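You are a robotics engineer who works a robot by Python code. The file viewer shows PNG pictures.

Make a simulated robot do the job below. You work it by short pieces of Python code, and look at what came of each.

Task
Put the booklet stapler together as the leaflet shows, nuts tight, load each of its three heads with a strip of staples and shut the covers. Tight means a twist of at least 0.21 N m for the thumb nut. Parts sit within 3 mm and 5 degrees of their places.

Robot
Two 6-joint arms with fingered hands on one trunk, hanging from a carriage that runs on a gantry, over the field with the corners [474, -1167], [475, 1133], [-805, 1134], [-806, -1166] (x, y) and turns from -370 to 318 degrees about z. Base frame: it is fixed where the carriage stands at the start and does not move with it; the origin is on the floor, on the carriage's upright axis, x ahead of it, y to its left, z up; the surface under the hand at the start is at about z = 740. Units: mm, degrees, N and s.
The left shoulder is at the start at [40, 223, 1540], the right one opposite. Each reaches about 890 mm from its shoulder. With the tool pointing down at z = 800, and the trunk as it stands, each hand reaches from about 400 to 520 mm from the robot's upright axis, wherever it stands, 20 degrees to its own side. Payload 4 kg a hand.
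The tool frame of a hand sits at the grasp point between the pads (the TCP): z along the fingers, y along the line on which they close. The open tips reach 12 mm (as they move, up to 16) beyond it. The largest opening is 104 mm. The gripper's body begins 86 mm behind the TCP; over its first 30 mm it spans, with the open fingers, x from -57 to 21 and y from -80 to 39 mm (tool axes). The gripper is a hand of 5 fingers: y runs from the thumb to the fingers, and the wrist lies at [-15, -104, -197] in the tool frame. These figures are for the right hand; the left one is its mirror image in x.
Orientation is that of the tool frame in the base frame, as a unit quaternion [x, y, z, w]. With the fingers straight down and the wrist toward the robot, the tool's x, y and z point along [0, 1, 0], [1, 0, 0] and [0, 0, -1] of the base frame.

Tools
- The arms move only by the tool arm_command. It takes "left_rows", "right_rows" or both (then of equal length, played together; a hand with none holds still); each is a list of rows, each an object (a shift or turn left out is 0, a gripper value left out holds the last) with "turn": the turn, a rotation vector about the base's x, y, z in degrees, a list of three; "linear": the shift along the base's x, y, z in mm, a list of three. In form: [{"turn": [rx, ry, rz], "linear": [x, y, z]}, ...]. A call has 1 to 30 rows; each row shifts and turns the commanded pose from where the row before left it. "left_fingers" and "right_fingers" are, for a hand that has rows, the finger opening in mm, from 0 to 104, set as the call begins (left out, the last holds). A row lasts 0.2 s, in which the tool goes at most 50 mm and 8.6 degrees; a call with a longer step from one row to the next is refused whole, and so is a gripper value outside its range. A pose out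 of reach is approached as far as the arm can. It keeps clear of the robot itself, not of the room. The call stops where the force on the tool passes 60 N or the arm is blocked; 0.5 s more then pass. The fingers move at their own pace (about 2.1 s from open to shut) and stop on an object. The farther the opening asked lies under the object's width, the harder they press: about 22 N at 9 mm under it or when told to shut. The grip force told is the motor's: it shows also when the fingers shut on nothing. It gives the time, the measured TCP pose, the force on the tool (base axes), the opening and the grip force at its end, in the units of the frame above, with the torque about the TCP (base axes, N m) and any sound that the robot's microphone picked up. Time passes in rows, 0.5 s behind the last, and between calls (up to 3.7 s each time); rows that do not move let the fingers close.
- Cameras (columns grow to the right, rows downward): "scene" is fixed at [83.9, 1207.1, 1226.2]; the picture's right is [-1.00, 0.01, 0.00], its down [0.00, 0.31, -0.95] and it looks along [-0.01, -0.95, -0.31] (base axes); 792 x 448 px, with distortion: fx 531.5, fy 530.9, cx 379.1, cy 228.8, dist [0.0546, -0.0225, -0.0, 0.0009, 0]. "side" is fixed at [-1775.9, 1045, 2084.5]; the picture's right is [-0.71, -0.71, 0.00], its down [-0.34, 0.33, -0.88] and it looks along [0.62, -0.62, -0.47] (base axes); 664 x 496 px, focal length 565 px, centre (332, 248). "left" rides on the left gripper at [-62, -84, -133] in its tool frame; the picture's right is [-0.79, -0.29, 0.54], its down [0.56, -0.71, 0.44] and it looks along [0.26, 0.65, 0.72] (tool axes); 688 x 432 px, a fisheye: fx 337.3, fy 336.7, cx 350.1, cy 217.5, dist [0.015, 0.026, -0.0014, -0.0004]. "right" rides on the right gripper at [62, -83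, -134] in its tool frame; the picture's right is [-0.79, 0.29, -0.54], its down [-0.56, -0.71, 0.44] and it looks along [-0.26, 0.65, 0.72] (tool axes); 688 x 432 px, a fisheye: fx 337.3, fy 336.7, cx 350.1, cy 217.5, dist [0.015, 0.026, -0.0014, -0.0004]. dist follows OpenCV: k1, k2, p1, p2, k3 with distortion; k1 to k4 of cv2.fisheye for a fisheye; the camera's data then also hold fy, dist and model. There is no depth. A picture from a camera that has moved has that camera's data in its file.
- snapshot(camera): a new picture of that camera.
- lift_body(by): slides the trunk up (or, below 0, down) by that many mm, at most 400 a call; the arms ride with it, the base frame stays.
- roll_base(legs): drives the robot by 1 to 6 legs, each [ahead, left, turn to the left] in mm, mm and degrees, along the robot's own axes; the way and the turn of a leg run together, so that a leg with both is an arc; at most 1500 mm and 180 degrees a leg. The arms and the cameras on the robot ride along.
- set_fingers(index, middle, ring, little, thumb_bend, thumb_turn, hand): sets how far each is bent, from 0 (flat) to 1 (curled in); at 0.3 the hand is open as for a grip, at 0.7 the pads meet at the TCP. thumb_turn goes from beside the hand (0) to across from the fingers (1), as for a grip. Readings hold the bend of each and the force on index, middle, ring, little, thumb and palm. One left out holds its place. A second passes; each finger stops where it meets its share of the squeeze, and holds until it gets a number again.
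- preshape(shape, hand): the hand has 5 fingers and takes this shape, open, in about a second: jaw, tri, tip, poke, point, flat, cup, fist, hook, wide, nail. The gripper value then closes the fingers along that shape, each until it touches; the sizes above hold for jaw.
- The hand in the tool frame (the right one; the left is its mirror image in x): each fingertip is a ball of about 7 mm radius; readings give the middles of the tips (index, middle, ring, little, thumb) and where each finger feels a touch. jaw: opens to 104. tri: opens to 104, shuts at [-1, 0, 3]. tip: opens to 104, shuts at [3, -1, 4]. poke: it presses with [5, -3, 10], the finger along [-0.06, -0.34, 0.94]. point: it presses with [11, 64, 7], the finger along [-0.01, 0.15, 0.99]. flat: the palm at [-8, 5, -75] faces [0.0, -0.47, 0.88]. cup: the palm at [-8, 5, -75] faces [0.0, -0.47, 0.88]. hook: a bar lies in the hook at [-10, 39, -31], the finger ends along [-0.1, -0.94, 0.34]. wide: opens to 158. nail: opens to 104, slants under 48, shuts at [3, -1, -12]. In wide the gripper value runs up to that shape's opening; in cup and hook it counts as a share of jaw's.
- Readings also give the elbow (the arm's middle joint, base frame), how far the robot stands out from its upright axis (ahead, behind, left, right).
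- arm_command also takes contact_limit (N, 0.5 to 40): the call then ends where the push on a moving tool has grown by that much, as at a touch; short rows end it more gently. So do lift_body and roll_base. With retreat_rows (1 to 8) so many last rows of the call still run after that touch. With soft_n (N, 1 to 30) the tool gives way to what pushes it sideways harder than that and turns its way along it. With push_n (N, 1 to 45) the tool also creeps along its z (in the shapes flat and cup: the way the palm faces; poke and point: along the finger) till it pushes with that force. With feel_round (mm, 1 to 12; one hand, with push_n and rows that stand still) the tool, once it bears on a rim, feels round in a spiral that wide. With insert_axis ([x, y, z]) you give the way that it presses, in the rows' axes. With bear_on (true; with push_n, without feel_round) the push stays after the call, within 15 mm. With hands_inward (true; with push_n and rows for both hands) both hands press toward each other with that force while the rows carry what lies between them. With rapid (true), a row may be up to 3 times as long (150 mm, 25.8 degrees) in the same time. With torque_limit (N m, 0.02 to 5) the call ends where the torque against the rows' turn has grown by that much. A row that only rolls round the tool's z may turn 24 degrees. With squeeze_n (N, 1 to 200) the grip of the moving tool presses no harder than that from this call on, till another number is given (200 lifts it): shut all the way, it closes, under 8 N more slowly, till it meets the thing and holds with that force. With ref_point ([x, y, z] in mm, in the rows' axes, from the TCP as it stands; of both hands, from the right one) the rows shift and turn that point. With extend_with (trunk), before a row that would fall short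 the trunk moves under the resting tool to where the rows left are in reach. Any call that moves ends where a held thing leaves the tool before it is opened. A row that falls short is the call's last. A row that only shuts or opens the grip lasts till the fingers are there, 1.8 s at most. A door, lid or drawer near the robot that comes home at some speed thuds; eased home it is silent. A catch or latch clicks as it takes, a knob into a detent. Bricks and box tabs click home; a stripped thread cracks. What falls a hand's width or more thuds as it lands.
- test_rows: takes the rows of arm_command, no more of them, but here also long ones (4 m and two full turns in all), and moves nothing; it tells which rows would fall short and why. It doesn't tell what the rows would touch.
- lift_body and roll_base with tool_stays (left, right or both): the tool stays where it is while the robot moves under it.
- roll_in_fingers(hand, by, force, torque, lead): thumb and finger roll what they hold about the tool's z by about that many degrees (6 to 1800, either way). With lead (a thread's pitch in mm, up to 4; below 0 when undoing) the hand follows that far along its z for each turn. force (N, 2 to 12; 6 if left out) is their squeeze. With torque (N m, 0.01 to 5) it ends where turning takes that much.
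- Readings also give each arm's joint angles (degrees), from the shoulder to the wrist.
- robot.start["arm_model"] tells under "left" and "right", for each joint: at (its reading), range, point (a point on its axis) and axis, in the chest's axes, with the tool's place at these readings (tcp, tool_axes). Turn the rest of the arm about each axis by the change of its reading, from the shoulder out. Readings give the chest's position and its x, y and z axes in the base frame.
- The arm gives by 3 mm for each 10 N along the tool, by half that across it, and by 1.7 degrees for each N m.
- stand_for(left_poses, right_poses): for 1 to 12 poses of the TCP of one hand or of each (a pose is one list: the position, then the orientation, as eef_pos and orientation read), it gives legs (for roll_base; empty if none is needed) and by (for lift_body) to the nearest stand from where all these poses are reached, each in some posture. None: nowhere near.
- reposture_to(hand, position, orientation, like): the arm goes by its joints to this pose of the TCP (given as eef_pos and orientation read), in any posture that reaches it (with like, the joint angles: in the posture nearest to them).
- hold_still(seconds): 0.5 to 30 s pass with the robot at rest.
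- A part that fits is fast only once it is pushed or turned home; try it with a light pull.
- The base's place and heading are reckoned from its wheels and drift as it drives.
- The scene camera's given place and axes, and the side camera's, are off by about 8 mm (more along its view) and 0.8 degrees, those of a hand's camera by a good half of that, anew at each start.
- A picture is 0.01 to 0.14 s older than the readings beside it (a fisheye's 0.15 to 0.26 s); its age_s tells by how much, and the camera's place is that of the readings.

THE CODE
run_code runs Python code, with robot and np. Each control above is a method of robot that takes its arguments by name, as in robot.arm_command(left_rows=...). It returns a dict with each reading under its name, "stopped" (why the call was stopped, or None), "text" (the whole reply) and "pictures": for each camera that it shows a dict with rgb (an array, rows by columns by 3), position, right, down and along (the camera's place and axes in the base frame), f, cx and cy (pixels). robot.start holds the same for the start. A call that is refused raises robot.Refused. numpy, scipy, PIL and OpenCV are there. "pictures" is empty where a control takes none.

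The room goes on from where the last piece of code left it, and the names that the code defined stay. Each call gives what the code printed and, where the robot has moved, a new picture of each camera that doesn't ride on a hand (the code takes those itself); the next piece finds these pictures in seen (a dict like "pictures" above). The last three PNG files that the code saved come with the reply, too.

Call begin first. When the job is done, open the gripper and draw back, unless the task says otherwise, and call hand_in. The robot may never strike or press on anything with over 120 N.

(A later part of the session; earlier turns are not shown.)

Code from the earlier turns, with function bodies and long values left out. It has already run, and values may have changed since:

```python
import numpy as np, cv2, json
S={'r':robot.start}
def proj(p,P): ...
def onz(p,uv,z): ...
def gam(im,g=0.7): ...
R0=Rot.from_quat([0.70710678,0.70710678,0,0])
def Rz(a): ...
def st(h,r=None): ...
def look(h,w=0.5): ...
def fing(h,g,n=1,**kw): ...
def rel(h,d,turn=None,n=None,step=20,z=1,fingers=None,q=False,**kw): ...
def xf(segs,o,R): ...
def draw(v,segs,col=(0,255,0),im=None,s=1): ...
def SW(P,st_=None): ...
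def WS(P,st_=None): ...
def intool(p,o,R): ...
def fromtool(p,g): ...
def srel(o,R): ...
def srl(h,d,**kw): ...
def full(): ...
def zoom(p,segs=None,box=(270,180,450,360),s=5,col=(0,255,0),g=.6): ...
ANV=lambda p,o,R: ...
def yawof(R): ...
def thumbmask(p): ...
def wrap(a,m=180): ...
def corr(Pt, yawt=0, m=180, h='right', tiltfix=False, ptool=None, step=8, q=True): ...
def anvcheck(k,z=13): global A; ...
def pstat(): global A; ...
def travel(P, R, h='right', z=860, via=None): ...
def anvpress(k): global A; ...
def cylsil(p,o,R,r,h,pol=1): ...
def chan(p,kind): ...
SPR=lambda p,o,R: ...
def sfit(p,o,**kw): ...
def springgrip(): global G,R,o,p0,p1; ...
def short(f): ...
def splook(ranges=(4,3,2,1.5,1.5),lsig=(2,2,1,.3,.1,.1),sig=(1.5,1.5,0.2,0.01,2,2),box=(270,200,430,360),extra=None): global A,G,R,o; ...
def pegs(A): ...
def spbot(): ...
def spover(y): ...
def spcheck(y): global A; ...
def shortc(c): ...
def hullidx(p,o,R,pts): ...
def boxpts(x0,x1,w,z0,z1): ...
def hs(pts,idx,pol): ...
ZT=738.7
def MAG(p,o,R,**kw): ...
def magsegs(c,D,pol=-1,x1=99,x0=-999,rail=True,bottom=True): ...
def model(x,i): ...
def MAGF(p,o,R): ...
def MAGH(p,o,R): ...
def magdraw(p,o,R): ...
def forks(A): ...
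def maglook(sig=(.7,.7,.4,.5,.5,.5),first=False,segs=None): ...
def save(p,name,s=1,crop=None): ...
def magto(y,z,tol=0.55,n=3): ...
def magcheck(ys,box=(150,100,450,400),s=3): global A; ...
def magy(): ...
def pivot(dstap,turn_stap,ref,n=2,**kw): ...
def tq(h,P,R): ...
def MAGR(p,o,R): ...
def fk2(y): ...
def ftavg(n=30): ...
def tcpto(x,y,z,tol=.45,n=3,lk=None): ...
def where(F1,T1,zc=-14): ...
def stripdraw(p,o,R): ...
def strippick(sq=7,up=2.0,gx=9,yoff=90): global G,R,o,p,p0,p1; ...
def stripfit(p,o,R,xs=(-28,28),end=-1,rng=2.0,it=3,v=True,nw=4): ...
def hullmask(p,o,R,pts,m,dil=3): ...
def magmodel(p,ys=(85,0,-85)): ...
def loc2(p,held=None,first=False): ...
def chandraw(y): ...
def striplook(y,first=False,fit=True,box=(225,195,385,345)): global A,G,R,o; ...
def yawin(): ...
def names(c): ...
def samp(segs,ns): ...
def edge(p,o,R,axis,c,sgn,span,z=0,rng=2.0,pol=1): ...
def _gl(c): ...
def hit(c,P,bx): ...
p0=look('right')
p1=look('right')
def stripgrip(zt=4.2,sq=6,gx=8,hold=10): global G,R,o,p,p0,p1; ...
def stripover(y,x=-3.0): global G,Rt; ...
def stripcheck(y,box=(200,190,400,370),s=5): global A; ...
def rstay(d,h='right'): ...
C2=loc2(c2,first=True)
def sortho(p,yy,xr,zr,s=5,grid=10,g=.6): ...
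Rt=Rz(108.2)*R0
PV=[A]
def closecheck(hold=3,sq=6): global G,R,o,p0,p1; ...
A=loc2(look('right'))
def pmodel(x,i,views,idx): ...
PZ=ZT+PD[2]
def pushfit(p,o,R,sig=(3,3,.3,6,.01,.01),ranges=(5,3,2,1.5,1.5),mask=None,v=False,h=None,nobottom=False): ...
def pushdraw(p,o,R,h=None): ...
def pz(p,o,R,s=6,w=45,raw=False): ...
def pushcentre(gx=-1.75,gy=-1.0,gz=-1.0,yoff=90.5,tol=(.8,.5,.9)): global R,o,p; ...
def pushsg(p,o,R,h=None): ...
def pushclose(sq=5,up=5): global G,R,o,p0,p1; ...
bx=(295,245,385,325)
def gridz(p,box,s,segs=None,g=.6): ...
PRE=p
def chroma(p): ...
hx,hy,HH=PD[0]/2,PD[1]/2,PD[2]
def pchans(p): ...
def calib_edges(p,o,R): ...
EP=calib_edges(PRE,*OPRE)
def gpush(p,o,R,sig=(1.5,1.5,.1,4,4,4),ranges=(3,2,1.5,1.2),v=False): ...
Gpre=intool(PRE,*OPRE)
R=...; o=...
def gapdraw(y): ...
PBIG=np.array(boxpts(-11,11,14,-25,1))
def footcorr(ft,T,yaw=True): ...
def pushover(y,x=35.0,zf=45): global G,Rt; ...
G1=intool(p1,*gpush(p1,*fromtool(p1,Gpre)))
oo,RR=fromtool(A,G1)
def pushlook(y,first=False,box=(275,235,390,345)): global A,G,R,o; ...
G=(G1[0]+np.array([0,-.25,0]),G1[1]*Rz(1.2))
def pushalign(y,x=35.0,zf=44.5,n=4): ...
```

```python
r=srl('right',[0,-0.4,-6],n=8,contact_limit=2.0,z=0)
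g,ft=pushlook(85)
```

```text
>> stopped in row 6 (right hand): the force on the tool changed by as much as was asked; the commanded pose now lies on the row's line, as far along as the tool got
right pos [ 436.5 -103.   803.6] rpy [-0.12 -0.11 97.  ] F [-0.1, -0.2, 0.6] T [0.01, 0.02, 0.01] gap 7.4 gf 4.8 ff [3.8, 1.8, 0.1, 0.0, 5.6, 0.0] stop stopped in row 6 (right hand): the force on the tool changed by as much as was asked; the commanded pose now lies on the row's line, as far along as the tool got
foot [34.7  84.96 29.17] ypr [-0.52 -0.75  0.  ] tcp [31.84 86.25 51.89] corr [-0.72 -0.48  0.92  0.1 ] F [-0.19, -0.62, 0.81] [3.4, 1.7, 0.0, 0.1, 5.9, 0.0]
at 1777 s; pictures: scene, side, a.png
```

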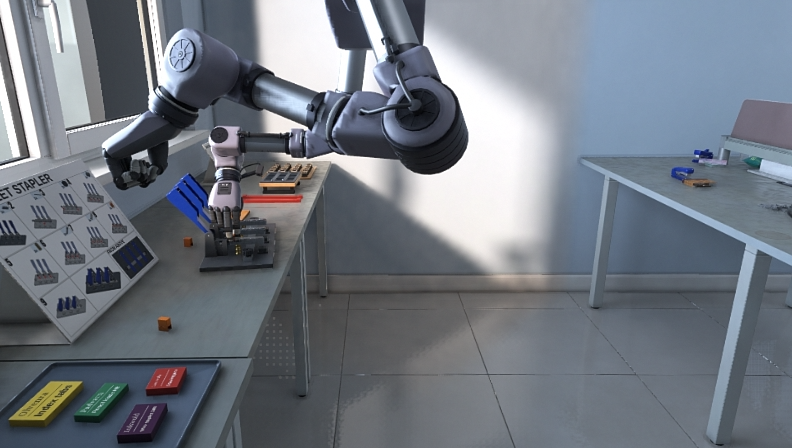

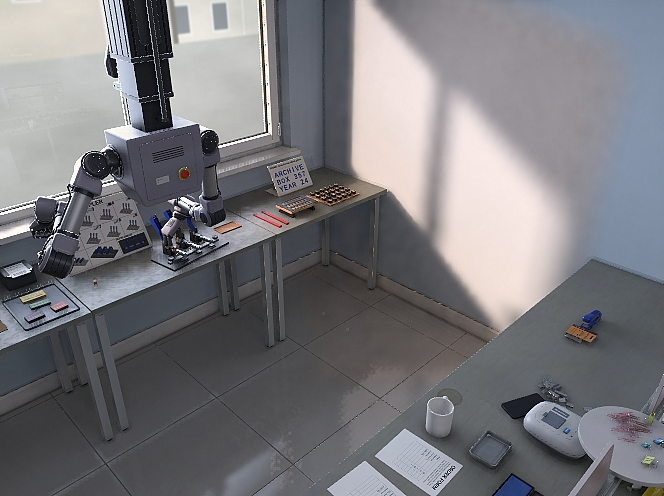

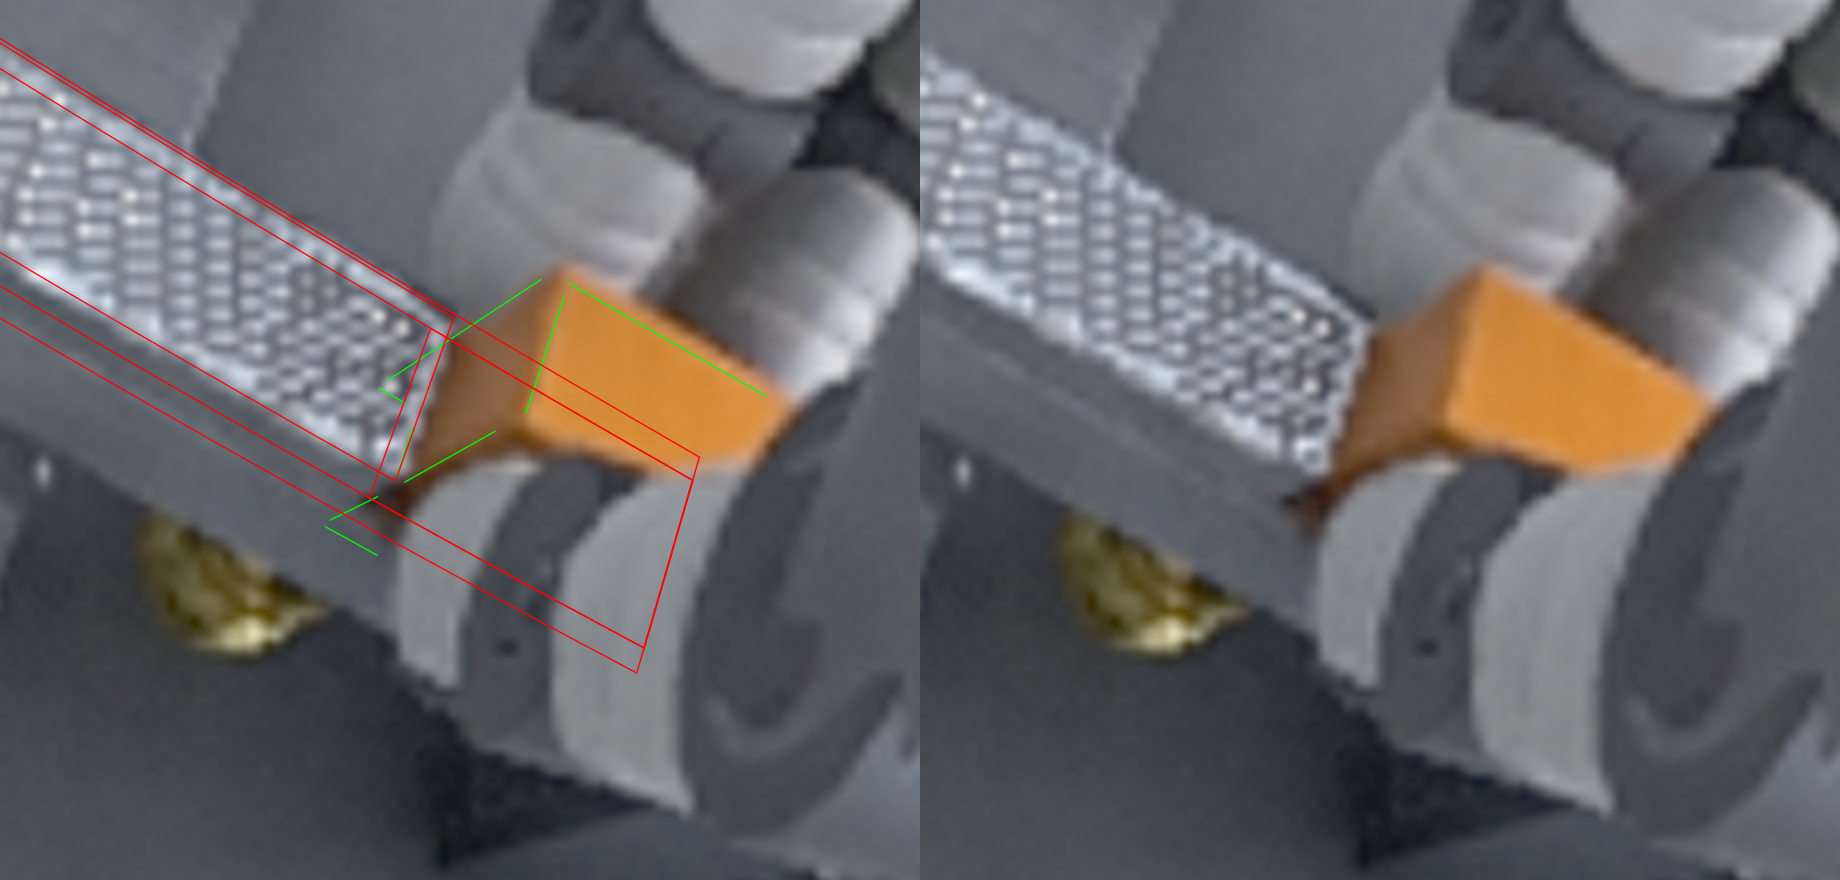

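```python
def pushcheck(y):
    global A
    p=look('right');A=loc2(p,(SW([35,y,53]),Rz(8.7),PBIG))
    oo,RR=pushfit(A,SW([35,y,53]),Rz(8.7),sig=(2,1,1,3,2,2),ranges=(4,3,2,1.5),h=11,nobottom=True)
    print('pusher top',*srel(oo,RR))
    u=proj(A,oo[None])[0].astype(int);b=(u[0]-70,u[1]-50,u[0]+45,u[1]+50)
    save(np.hstack([zoom(A,pushdraw(A,oo,RR,11)+gapdraw(y),box=b,s=8),zoom(A,None,box=b,s=8)]),'b.png')
fing('right',24,n=4);st('right')
rel('right',[0,0,22],n=5)
srl('right',[0,-22,8],n=3)
pushcheck(85)
```

```text
right pos [ 436.2 -101.   802.4] rpy [-0.12 -0.11 97.  ] F [-0.3, 1.5, 0.2] T [0.01, -0.01, -0.02] gap 22.7 gf 0.0 ff [0.0, 0.1, 0.0, 0.1, 0.1, 0.1] stop None
right pos [ 436.3 -101.3  825.3] rpy [-0.24 -0.1  97.  ] F [0.2, -0.4, -0.6] T [0.02, -0.03, -0.01] gap 22.7 gf 0.0 ff [0.0, 0.1, 0.1, 0.0, 0.0, 0.0] stop None
right pos [ 439.2 -122.6  832.2] rpy [-0.12 -0.11 97.  ] F [0.3, 0.6, 0.1] T [-0.03, 0.02, 0.01] gap 22.7 gf 0.0 ff [0.1, 0.1, 0.0, 0.1, 0.0, 0.0] stop None
pusher top [35.24 84.99 52.17] [1.66 0.7  1.02]
at 1782 s; pictures: scene, side, b.png
```

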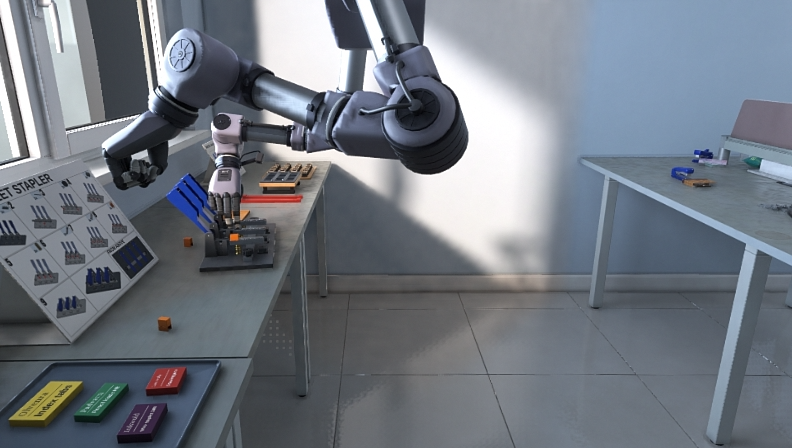

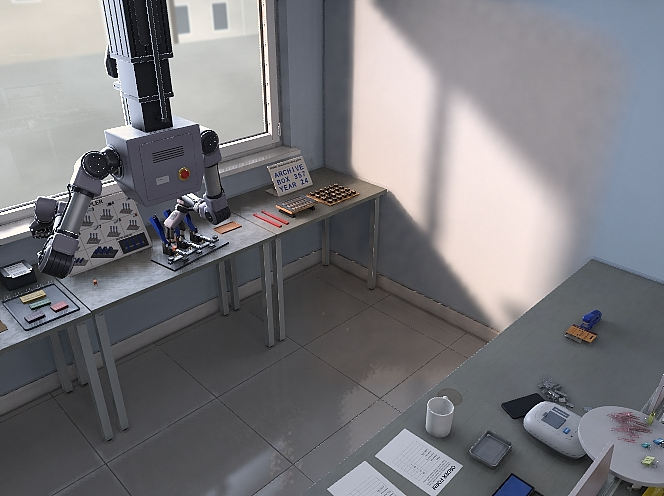

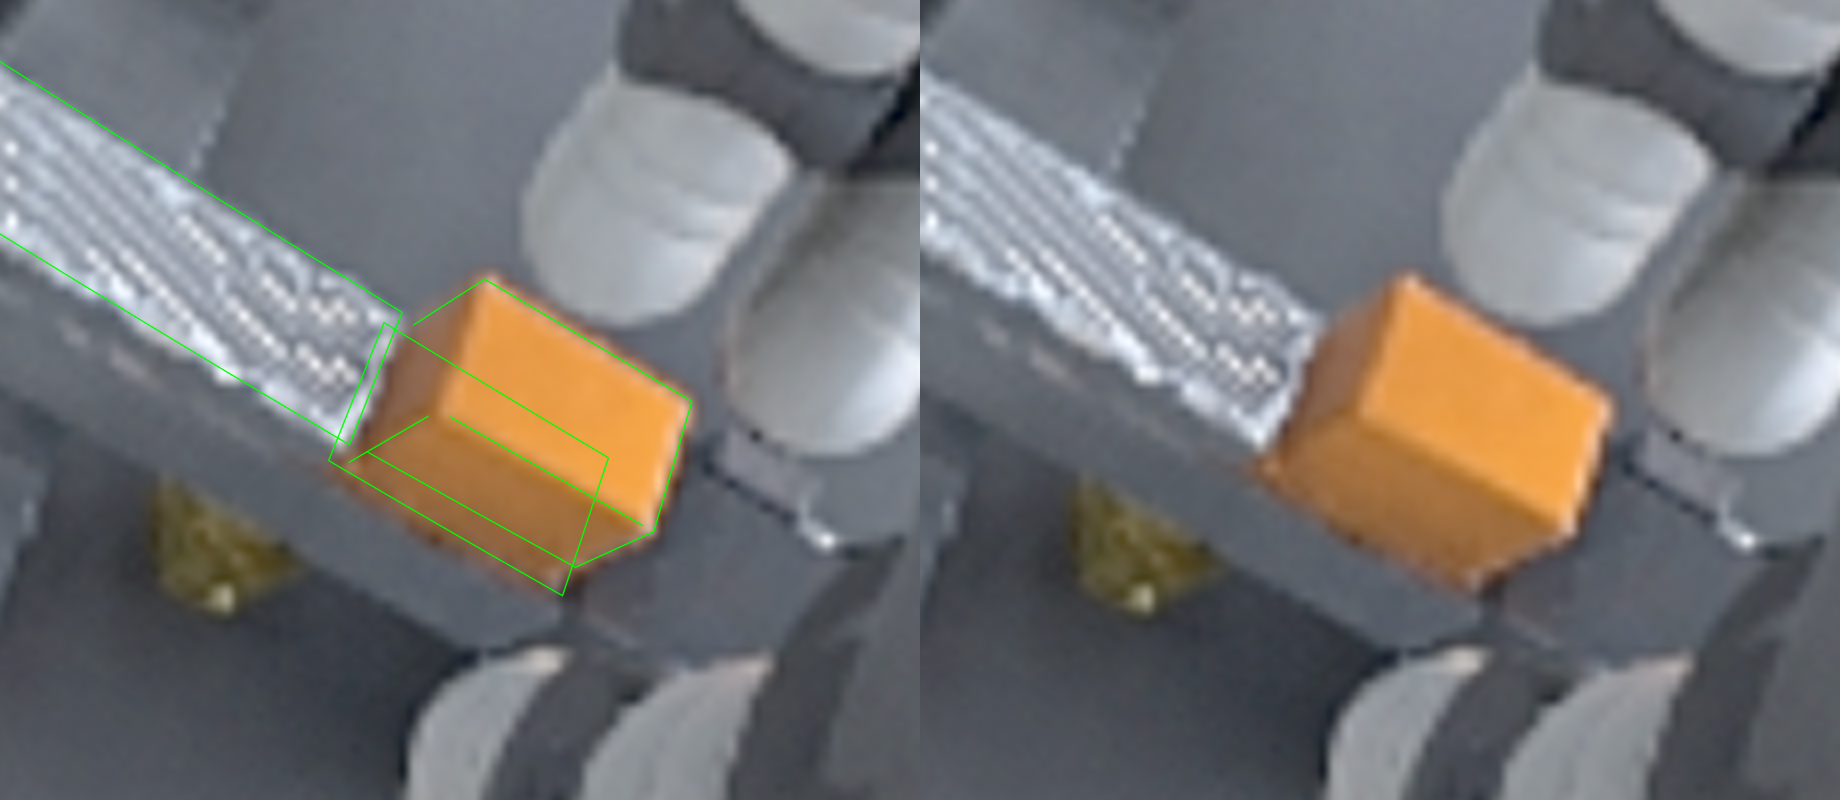

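```python
fing('right',28,squeeze_n=6)
srl('right',[-20,0,30],n=3)
travel([486,272,800],Rz(77)*R0)
p=look('right')
m=(chroma(p)['g']>.3)&(thumbmask(p)>0);m[:150]=0;m[:,:230]=0
yy,xx=np.nonzero(m);c=onz(p,np.array([xx.mean(),yy.mean()]),ZT+12);print(c,len(xx))
o,R=pushfit(p,np.array([c[0],c[1],PZ]),Rz(-13),sig=(3,3,.3,10,.01,.01),v=True);o,R=pushfit(p,np.r_[o[:2],PZ],R,v=True);print(o,yawof(R))
save(np.hstack([pz(p,o,R),pz(p,o,R,raw=True)]),'b.png')
```

```text
right pos [ 418.8 -125.3  864.5] rpy [-0.34  0.02 97.45] F [-0.1, 0.1, -1.0] T [0.02, 0.01, -0.01] gap 26.2 gf 0.1 ff [0.0, 0.1, 0.1, 0.1, 0.1, 0.1] stop None
base [79.1, 473.9, -0.0] None
right pos [487.9 271.3 798. ] rpy [-0.15  0.33 77.14] F [0.2, -0.1, -0.1] T [0.03, -0.01, 0.0] gap 26.2 gf 0.0 ff [0.0, 0.1, 0.0, 0.0, 0.0, 0.0] stop None
[480.97 279.21 750.7 ] 1088
efit n [158, 43] of [158, 47] med px 0.28 x [ 0.01  0.01 -0.03 -0.01 -0.    0.  ] sd [0.08 0.06 0.09 0.48 0.   0.  ]
efit n [158, 43] of [158, 47] med px 0.28 x [ 0.01  0.01 -0.03  0.   -0.    0.  ] sd [0.08 0.06 0.09 0.48 0.   0.  ]
[479.94 278.63 762.58] -14.836694191004172
at 1790 s; pictures: scene, side, b.png
```

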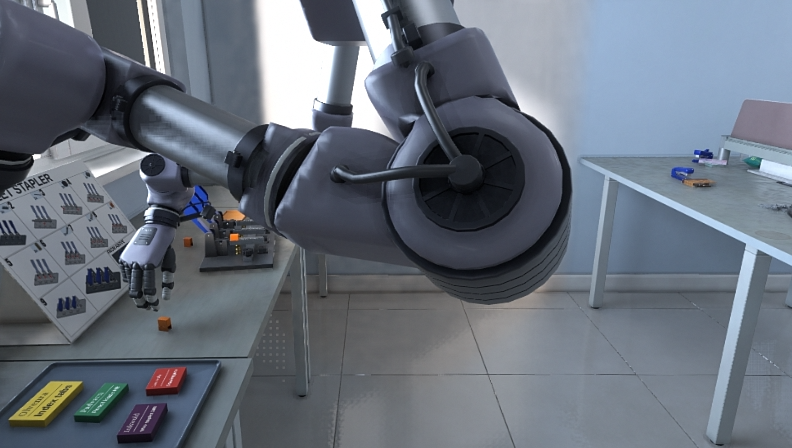

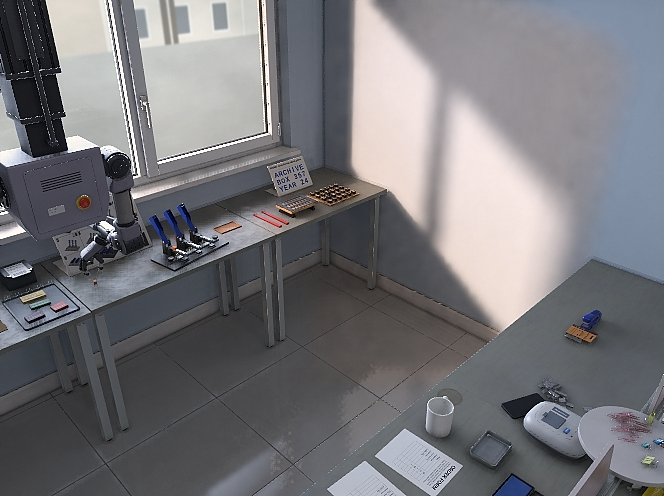

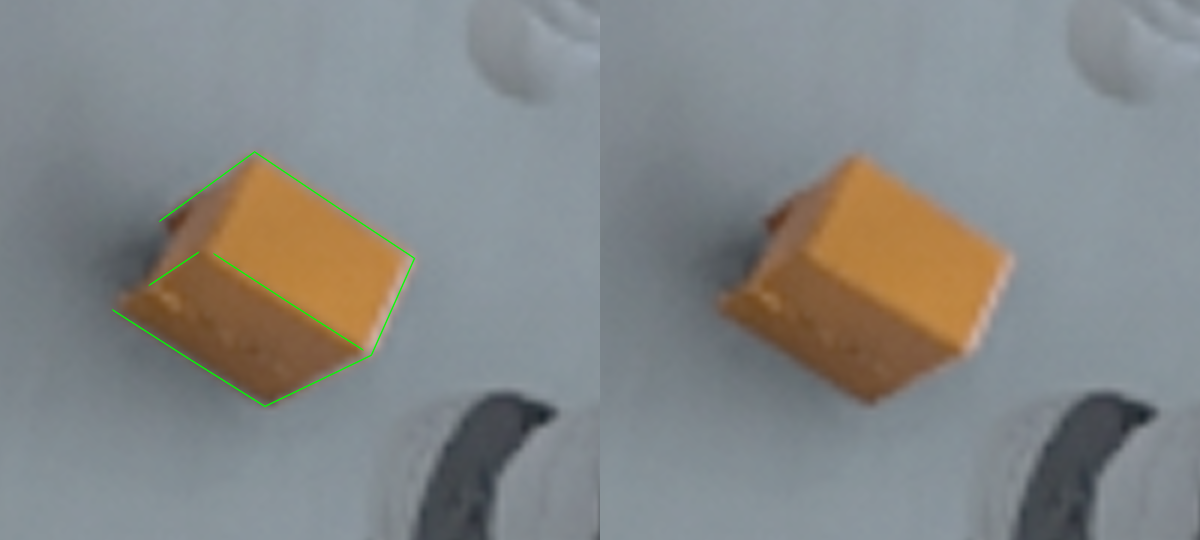

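```python
def pushclose(sq=5,up=5):
    global p0,p1,o,R,G,EP,PRE,Gpre
    PRE=p;Gpre=intool(p,o,R);EP=calib_edges(p,o,R)
    fing('right',0,n=5,squeeze_n=sq);st('right')
    p0=look('right');o,R=gpush(p0,*fromtool(p0,Gpre),v=True);print('gripped',intool(p0,o,R)[0],R.as_euler('ZYX',degrees=True),p0['tips'][0],p0['tips'][1],p0['tips'][4])
    rel('right',[0,0,up],n=4);robot.hold_still(seconds=2)
    p1=look('right');o,R=gpush(p1,*fromtool(p1,Gpre),v=True);G=intool(p1,o,R);print('lifted',G[0],R.as_euler('ZYX',degrees=True),'foot',intool(p1,o+R.apply([0,0,-HH]),R)[0]);st('right')
    save(np.hstack([gridz(PRE,bx,10,xf(sum(EP,[]),*fromtool(PRE,Gpre))),gridz(p1,bx,10,xf(sum(EP,[]),o,R))]),'b.png')
pushcentre(gx=-1.9,gy=-.8,gz=-1.2)
g=intool(p,o,R)[0]
assert abs(g[0]+1.9)<1.2 and abs(g[1]+.8)<.9
pushclose()
```

```text
hover [479.04 279.35 762.4 ] -15.188594379930208 [-1.36 -0.83 19.6 ]
low [-3.68  0.44 -0.05] dyaw 0.6 [6.7, 21.2, 4.2] [-9.7, 21.4, 3.7] [-0.5, -21.7, 2.8]
low [-1.9  -1.28 -1.44] dyaw 0.2 [6.7, 21.2, 4.2] [-9.7, 21.4, 3.7] [-0.5, -21.7, 2.8]
[-0.01 -0.13] 1; [-0.    0.16] -1; [0.09 0.05] -1; [ 0.51 -0.14] 1; [-0.53 -0.01] 1; [-0.71 -0.02] 1; [-0.36 -0.05] -1; [-0.36 -0.06] -1; 
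right pos [477.3 282.  761.1] rpy [ 0.14 -0.21 75.99] F [0.3, -0.4, 0.4] T [0.0, -0.03, -0.02] gap 6.4 gf 4.8 ff [4.0, 1.9, 0.0, 0.0, 6.1, 0.0] stop None
efit n [123, 27, 14] of [123, 27, 20] med px 0.35 x [ 0.75  0.86  0.    4.01  0.43 -1.47] sd [0.14 0.13 0.1  0.51 0.59 0.46]
gripped [-2.42 -0.26 -1.45] [-10.34   0.05  -1.53] [5.5, 10.2, 4.0] [-10.1, 12.0, 4.5] [-1.6, -12.8, 2.8]
right pos [478.6 280.7 763.7] rpy [ 0.14 -0.21 75.99] F [-0.2, -0.3, 0.4] T [0.02, 0.01, 0.0] gap 7.0 gf 5.0 ff [3.9, 2.1, 0.0, 0.0, 6.1, 0.0] stop None
efit n [119, 27, 15] of [123, 27, 20] med px 0.29 x [ 1.12  0.97  0.01  3.2   1.29 -1.97] sd [0.13 0.13 0.1  0.51 0.59 0.5 ]
lifted [-2.75 -0.06 -1.45] [-11.15   0.76  -2.22] foot [-2.54 -1.11 22.73]
right pos [477.7 280.6 765. ] rpy [ 0.14 -0.21 75.99] F [0.3, 0.4, 0.1] T [0.02, 0.02, 0.0] gap 7.0 gf 5.1 ff [3.9, 2.1, 0.1, 0.0, 6.0, 0.1] stop None
at 1802 s; pictures: scene, side, a.png, b.png
```

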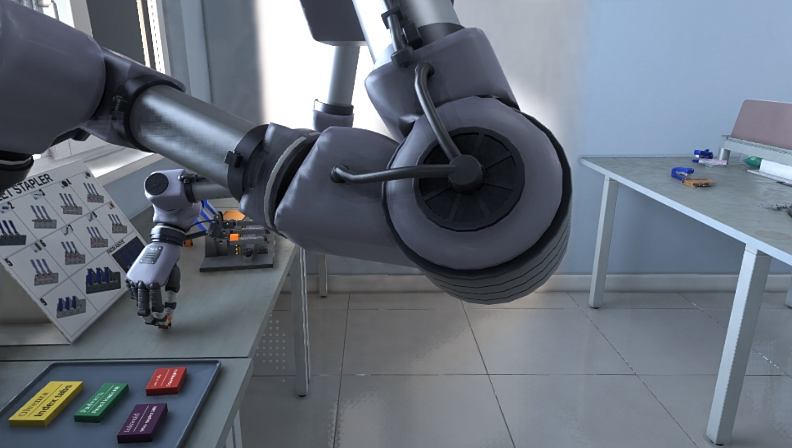

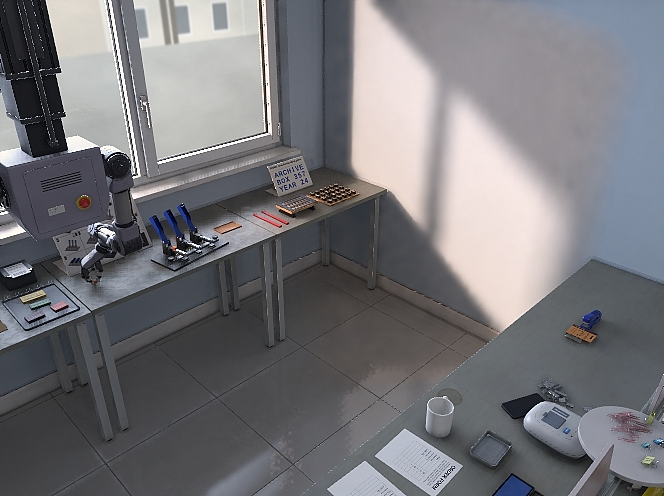

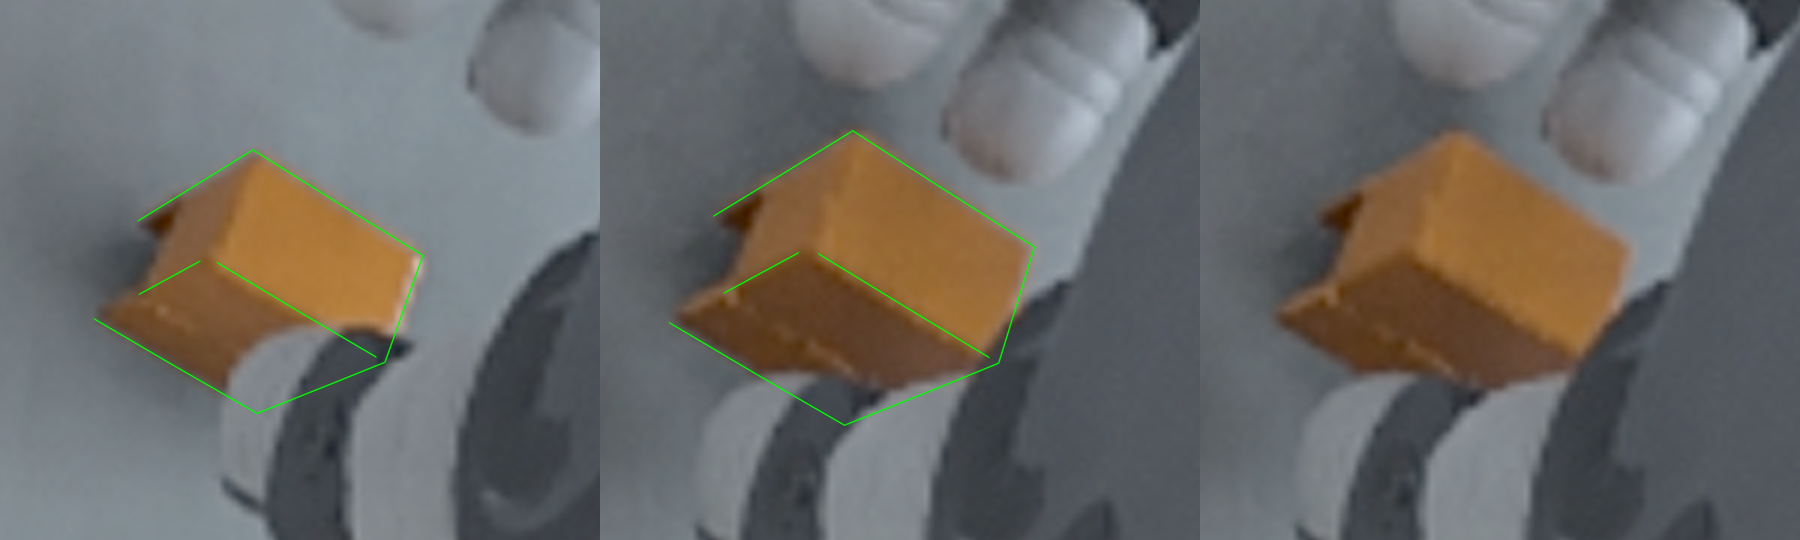

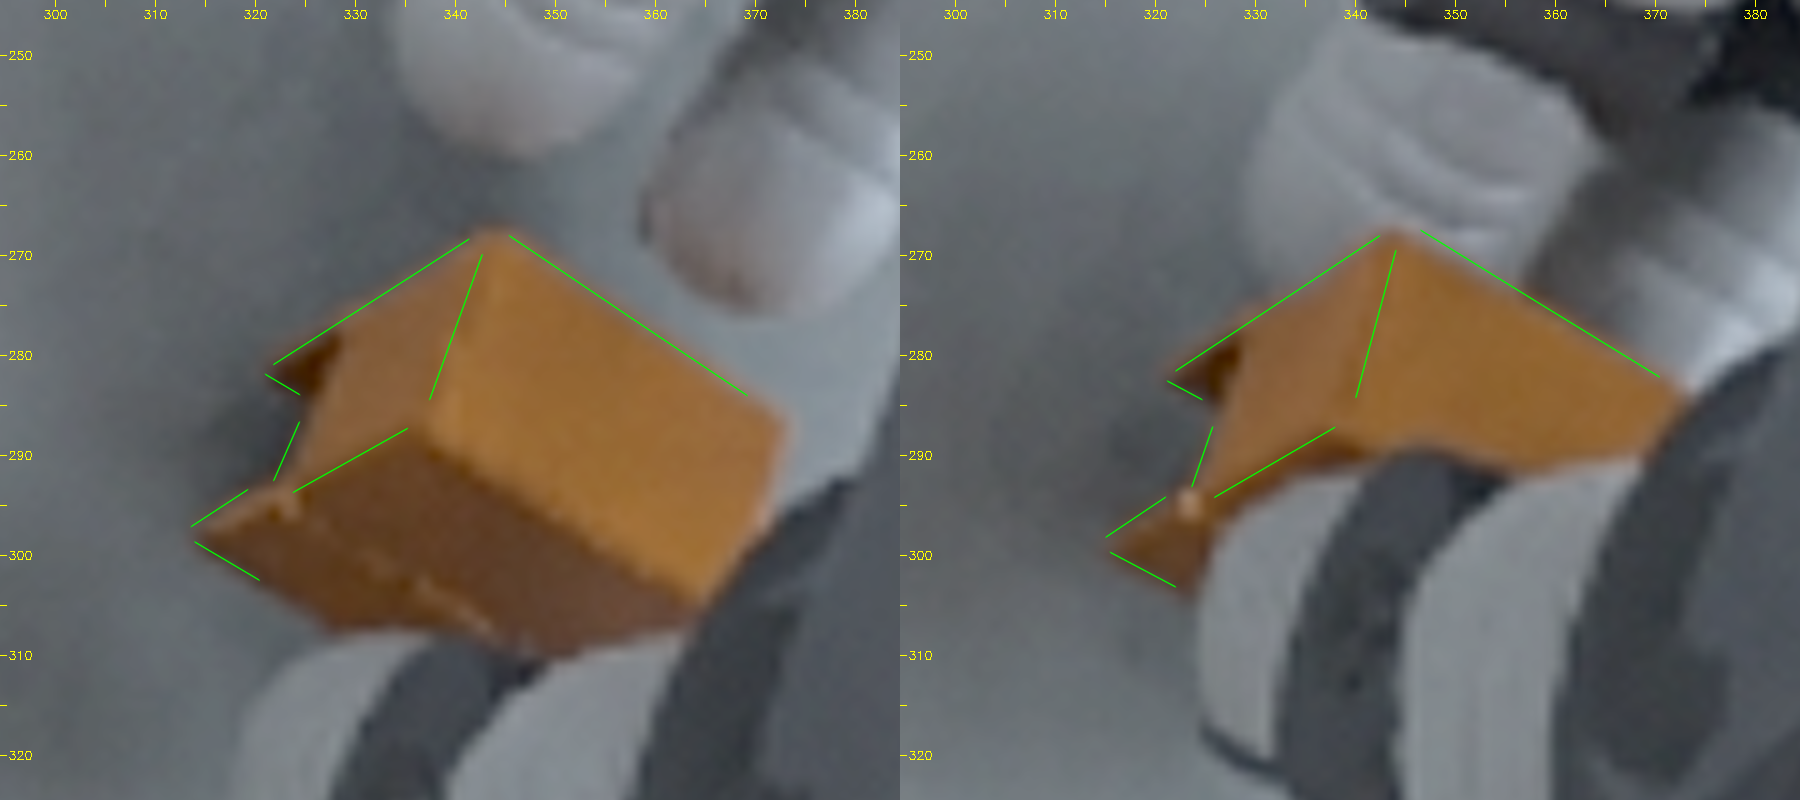

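```python
G=(np.array([-2.55,-1.1,-1.45]),R0.inv()*Rz(-87.8))
def pushover(y,x=35.0,zf=44.5):
    global G,Rt
    Rt=Rz(yawof(Rz(8.7)*G[1].inv()*R0.inv()))*R0
    travel(SW([x-15,y,100])-Rt.apply(G[0]),Rt)
    g,ft=pushlook(y,first=True)
    footcorr(ft,[x,y,zf+6])
    return pushalign(y,x,zf)
rel('right',[0,0,25])
ft=pushover(0)
```

```text
right pos [477.8 278.4 790.7] rpy [ 0.14 -0.21 75.99] F [0.6, 0.6, -0.3] T [0.03, 0.03, 0.01] gap 7.0 gf 4.9 ff [4.0, 2.1, 0.0, 0.0, 6.0, 0.0] stop None
base [80.3, 15.4, 0.3] None
right pos [ 436.9 -186.7  847.5] rpy [ 0.01  0.11 96.42] F [0.4, -0.2, 1.0] T [0.01, 0.0, -0.02] gap 7.0 gf 4.6 ff [4.0, 2.2, 0.0, 0.0, 5.9, 0.0] stop None
foot [21.99  1.82 72.95] ypr [-0.02 -0.18  0.44] tcp [19.41  2.84 95.7 ] corr [-0.75 -0.34  0.9  -0.06] F [0.08, -0.34, -0.01] [3.9, 2.2, 0.0, 0.0, 6.0, 0.1]
foot [33.7   0.37 52.45] ypr [-0.28 -0.07  0.01] tcp [31.17  1.58 75.2 ] corr [-0.77 -0.28 -0.1   0.2 ] F [-0.26, 0.17, -0.08] [3.9, 2.0, 0.0, 0.0, 6.1, 0.0]
foot [34.86  0.01 45.01] ypr [-0.27 -0.06  0.03] tcp [32.33  1.2  67.76] corr [-0.88 -0.49 -0.46  0.19] F [0.09, -0.09, -0.16] [3.9, 2.1, 0.0, 0.1, 6.1, 0.0]
at 1813 s; pictures: scene, side, a.png
```

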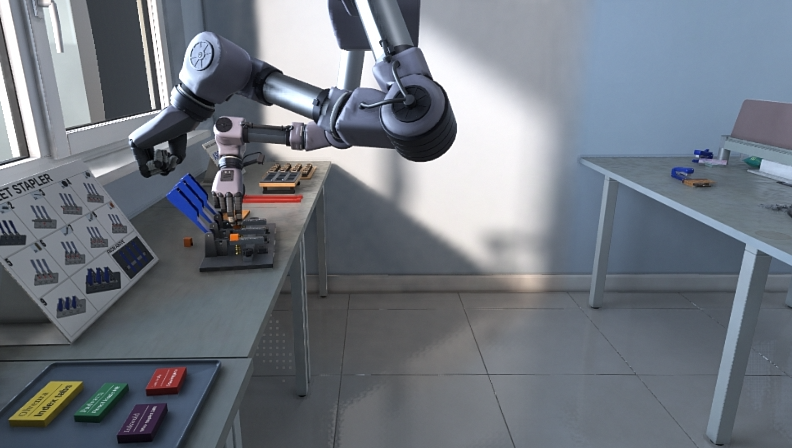

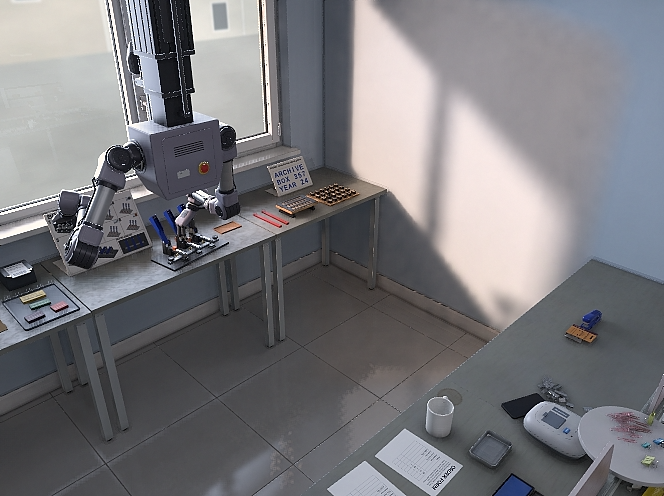

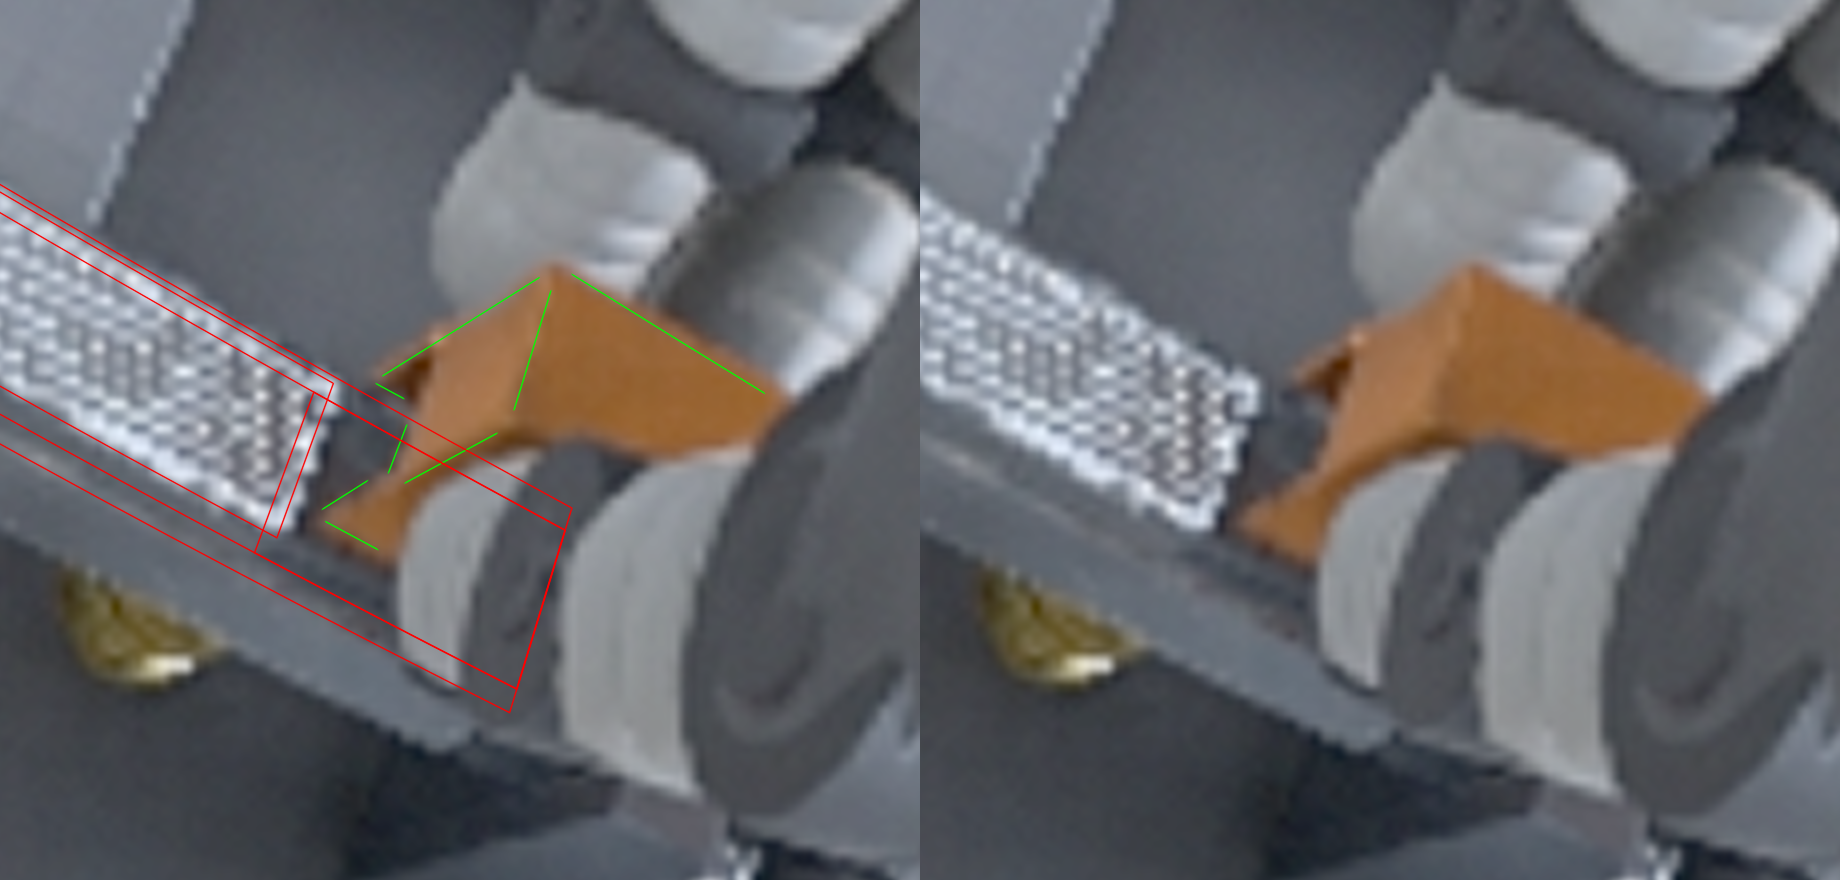

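```python
r=srl('right',[0.4,0,-19],n=19,contact_limit=1.8,z=0)
g,ft=pushlook(0)
```

```text
>> stopped in row 19 (right hand): the force on the tool changed by as much as was asked; the commanded pose now lies on the row's line, as far along as the tool got
right pos [ 449.5 -187.5  802.2] rpy [ 0.01  0.11 96.42] F [-0.3, -0.4, 1.1] T [0.0, 0.0, 0.0] gap 8.1 gf 5.1 ff [4.1, 2.0, 0.0, 0.1, 6.0, 0.1] stop stopped in row 19 (right hand): the force on the tool changed by as much as was asked; the commanded pose now lies on the row's line, as far along as the tool got
foot [35.1  -0.79 29.27] ypr [-0.26 -0.07  0.01] tcp [32.57  0.42 52.02] corr [-1.53 -0.55 -0.82  0.19] F [0.09, 0.09, 0.85] [4.0, 2.1, 0.0, 0.0, 6.0, 0.0]
at 1818 s; pictures: scene, side, a.png
```

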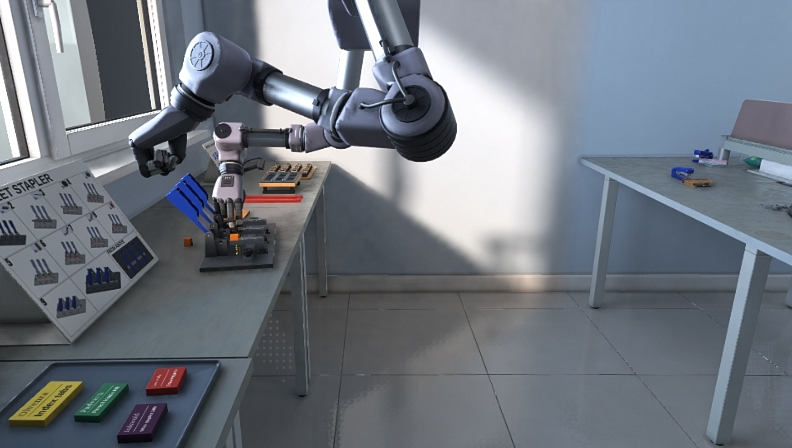

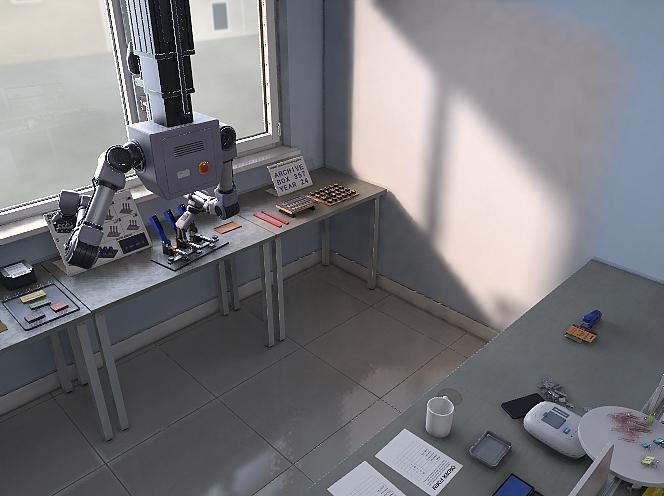

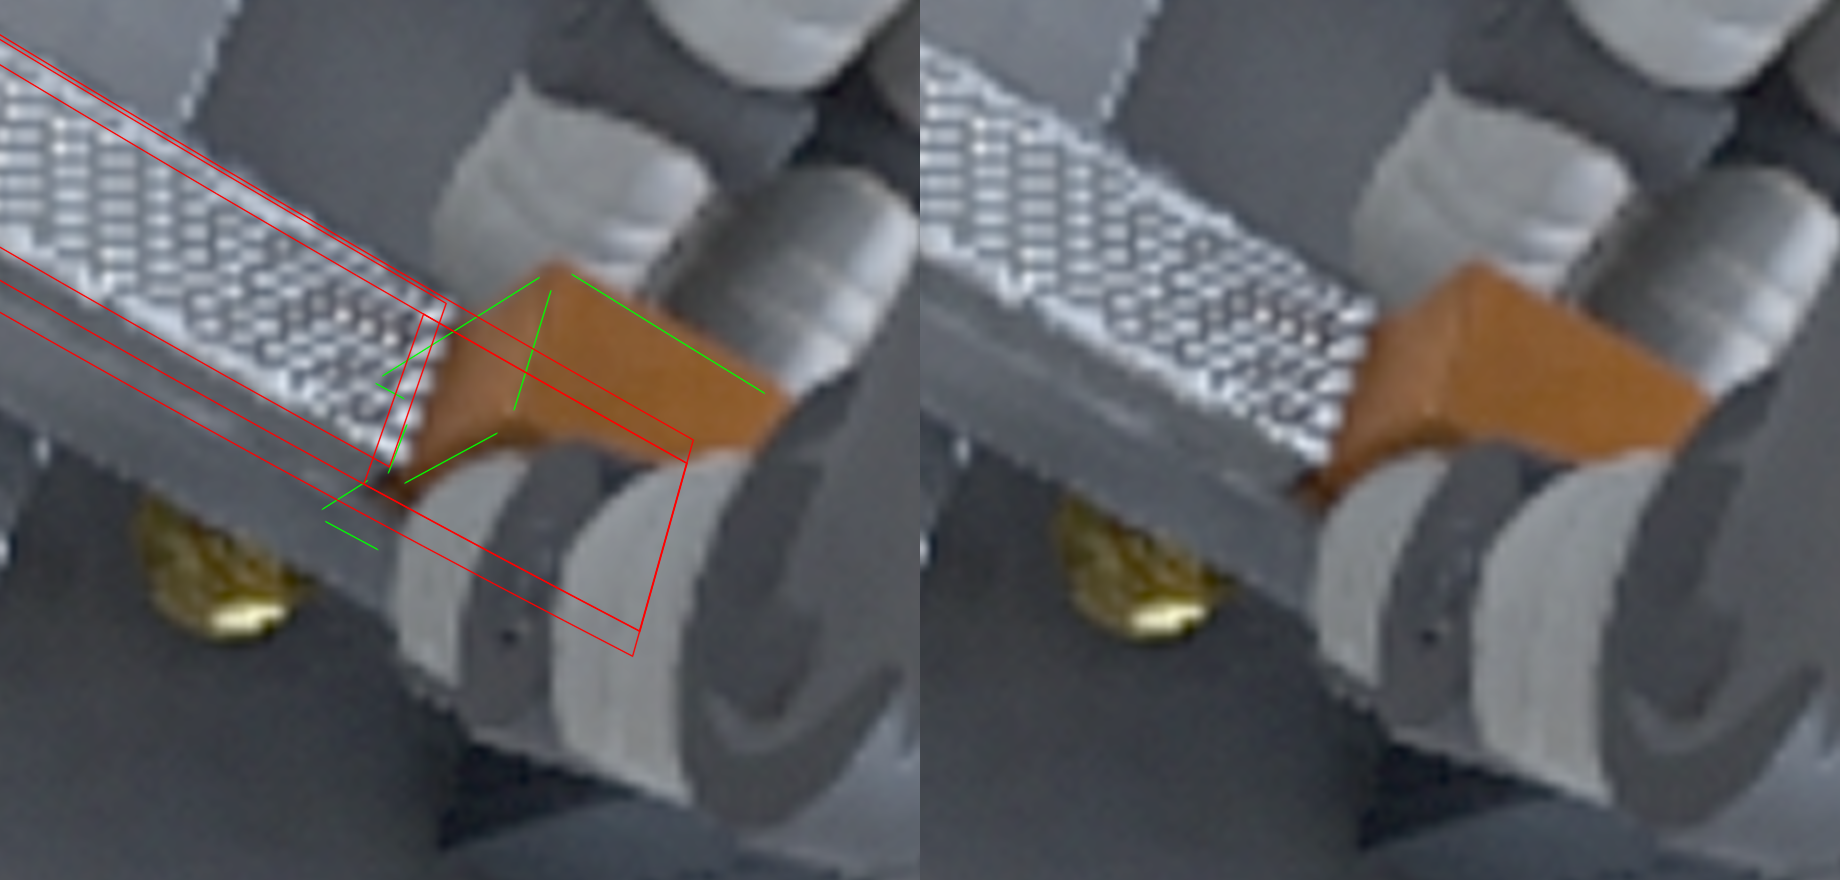

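```python
fing('right',24,n=4);st('right')
rel('right',[0,0,22],n=5)
srl('right',[0,-22,8],n=3)
pushcheck(0)
ims=[]
for q in [C2,PV[1],PV[2],PV[3]]:
    oo,RR=pushfit(q,np.array([597,-200,PZ]),Rz(-14),sig=(5,5,.3,10,.01,.01),ranges=(8,6,4,3,2,1.5),mask=full())
    oo,RR=pushfit(q,np.r_[oo[:2],PZ],RR,mask=full());print(oo,yawof(RR),WS(oo));ims.append(pz(q,oo,RR,s=6,w=30))
save(np.hstack([cv2.resize(i,(420,360)) for i in ims]),'a.png')
```

```text
right pos [ 449.5 -187.4  802. ] rpy [ 0.01  0.11 96.42] F [0.3, 0.3, 1.1] T [-0.01, 0.0, 0.02] gap 23.2 gf 0.0 ff [0.0, 0.0, 0.0, 0.0, 0.1, 0.1] stop None
right pos [ 450.8 -186.7  824.1] rpy [ 0.01  0.11 96.42] F [0.0, -0.2, -0.4] T [-0.03, -0.01, -0.04] gap 23.2 gf 0.1 ff [0.0, 0.1, 0.1, 0.0, 0.0, 0.0] stop None
right pos [ 453.4 -209.3  832.8] rpy [ 0.01  0.11 96.42] F [0.6, -0.2, 0.1] T [0.01, -0.02, 0.04] gap 23.2 gf 0.0 ff [0.0, 0.0, 0.1, 0.1, 0.0, 0.0] stop None
pusher top [35.28  0.63 52.92] [ 0.75  1.34 -4.46]
[ 594.83 -203.82  762.75] -11.785524502579436 [172.14 -38.1   11.75]
[ 596.16 -203.49  762.65] -13.690645022886903 [173.51 -37.97  11.65]
[ 594.87 -202.52  762.84] -12.637002056234993 [172.38 -36.82  11.84]
[ 595.14 -202.68  762.5 ] -11.76016646478802 [172.63 -37.02  11.5 ]
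at 1823 s; pictures: scene, side, b.png, a.png
```

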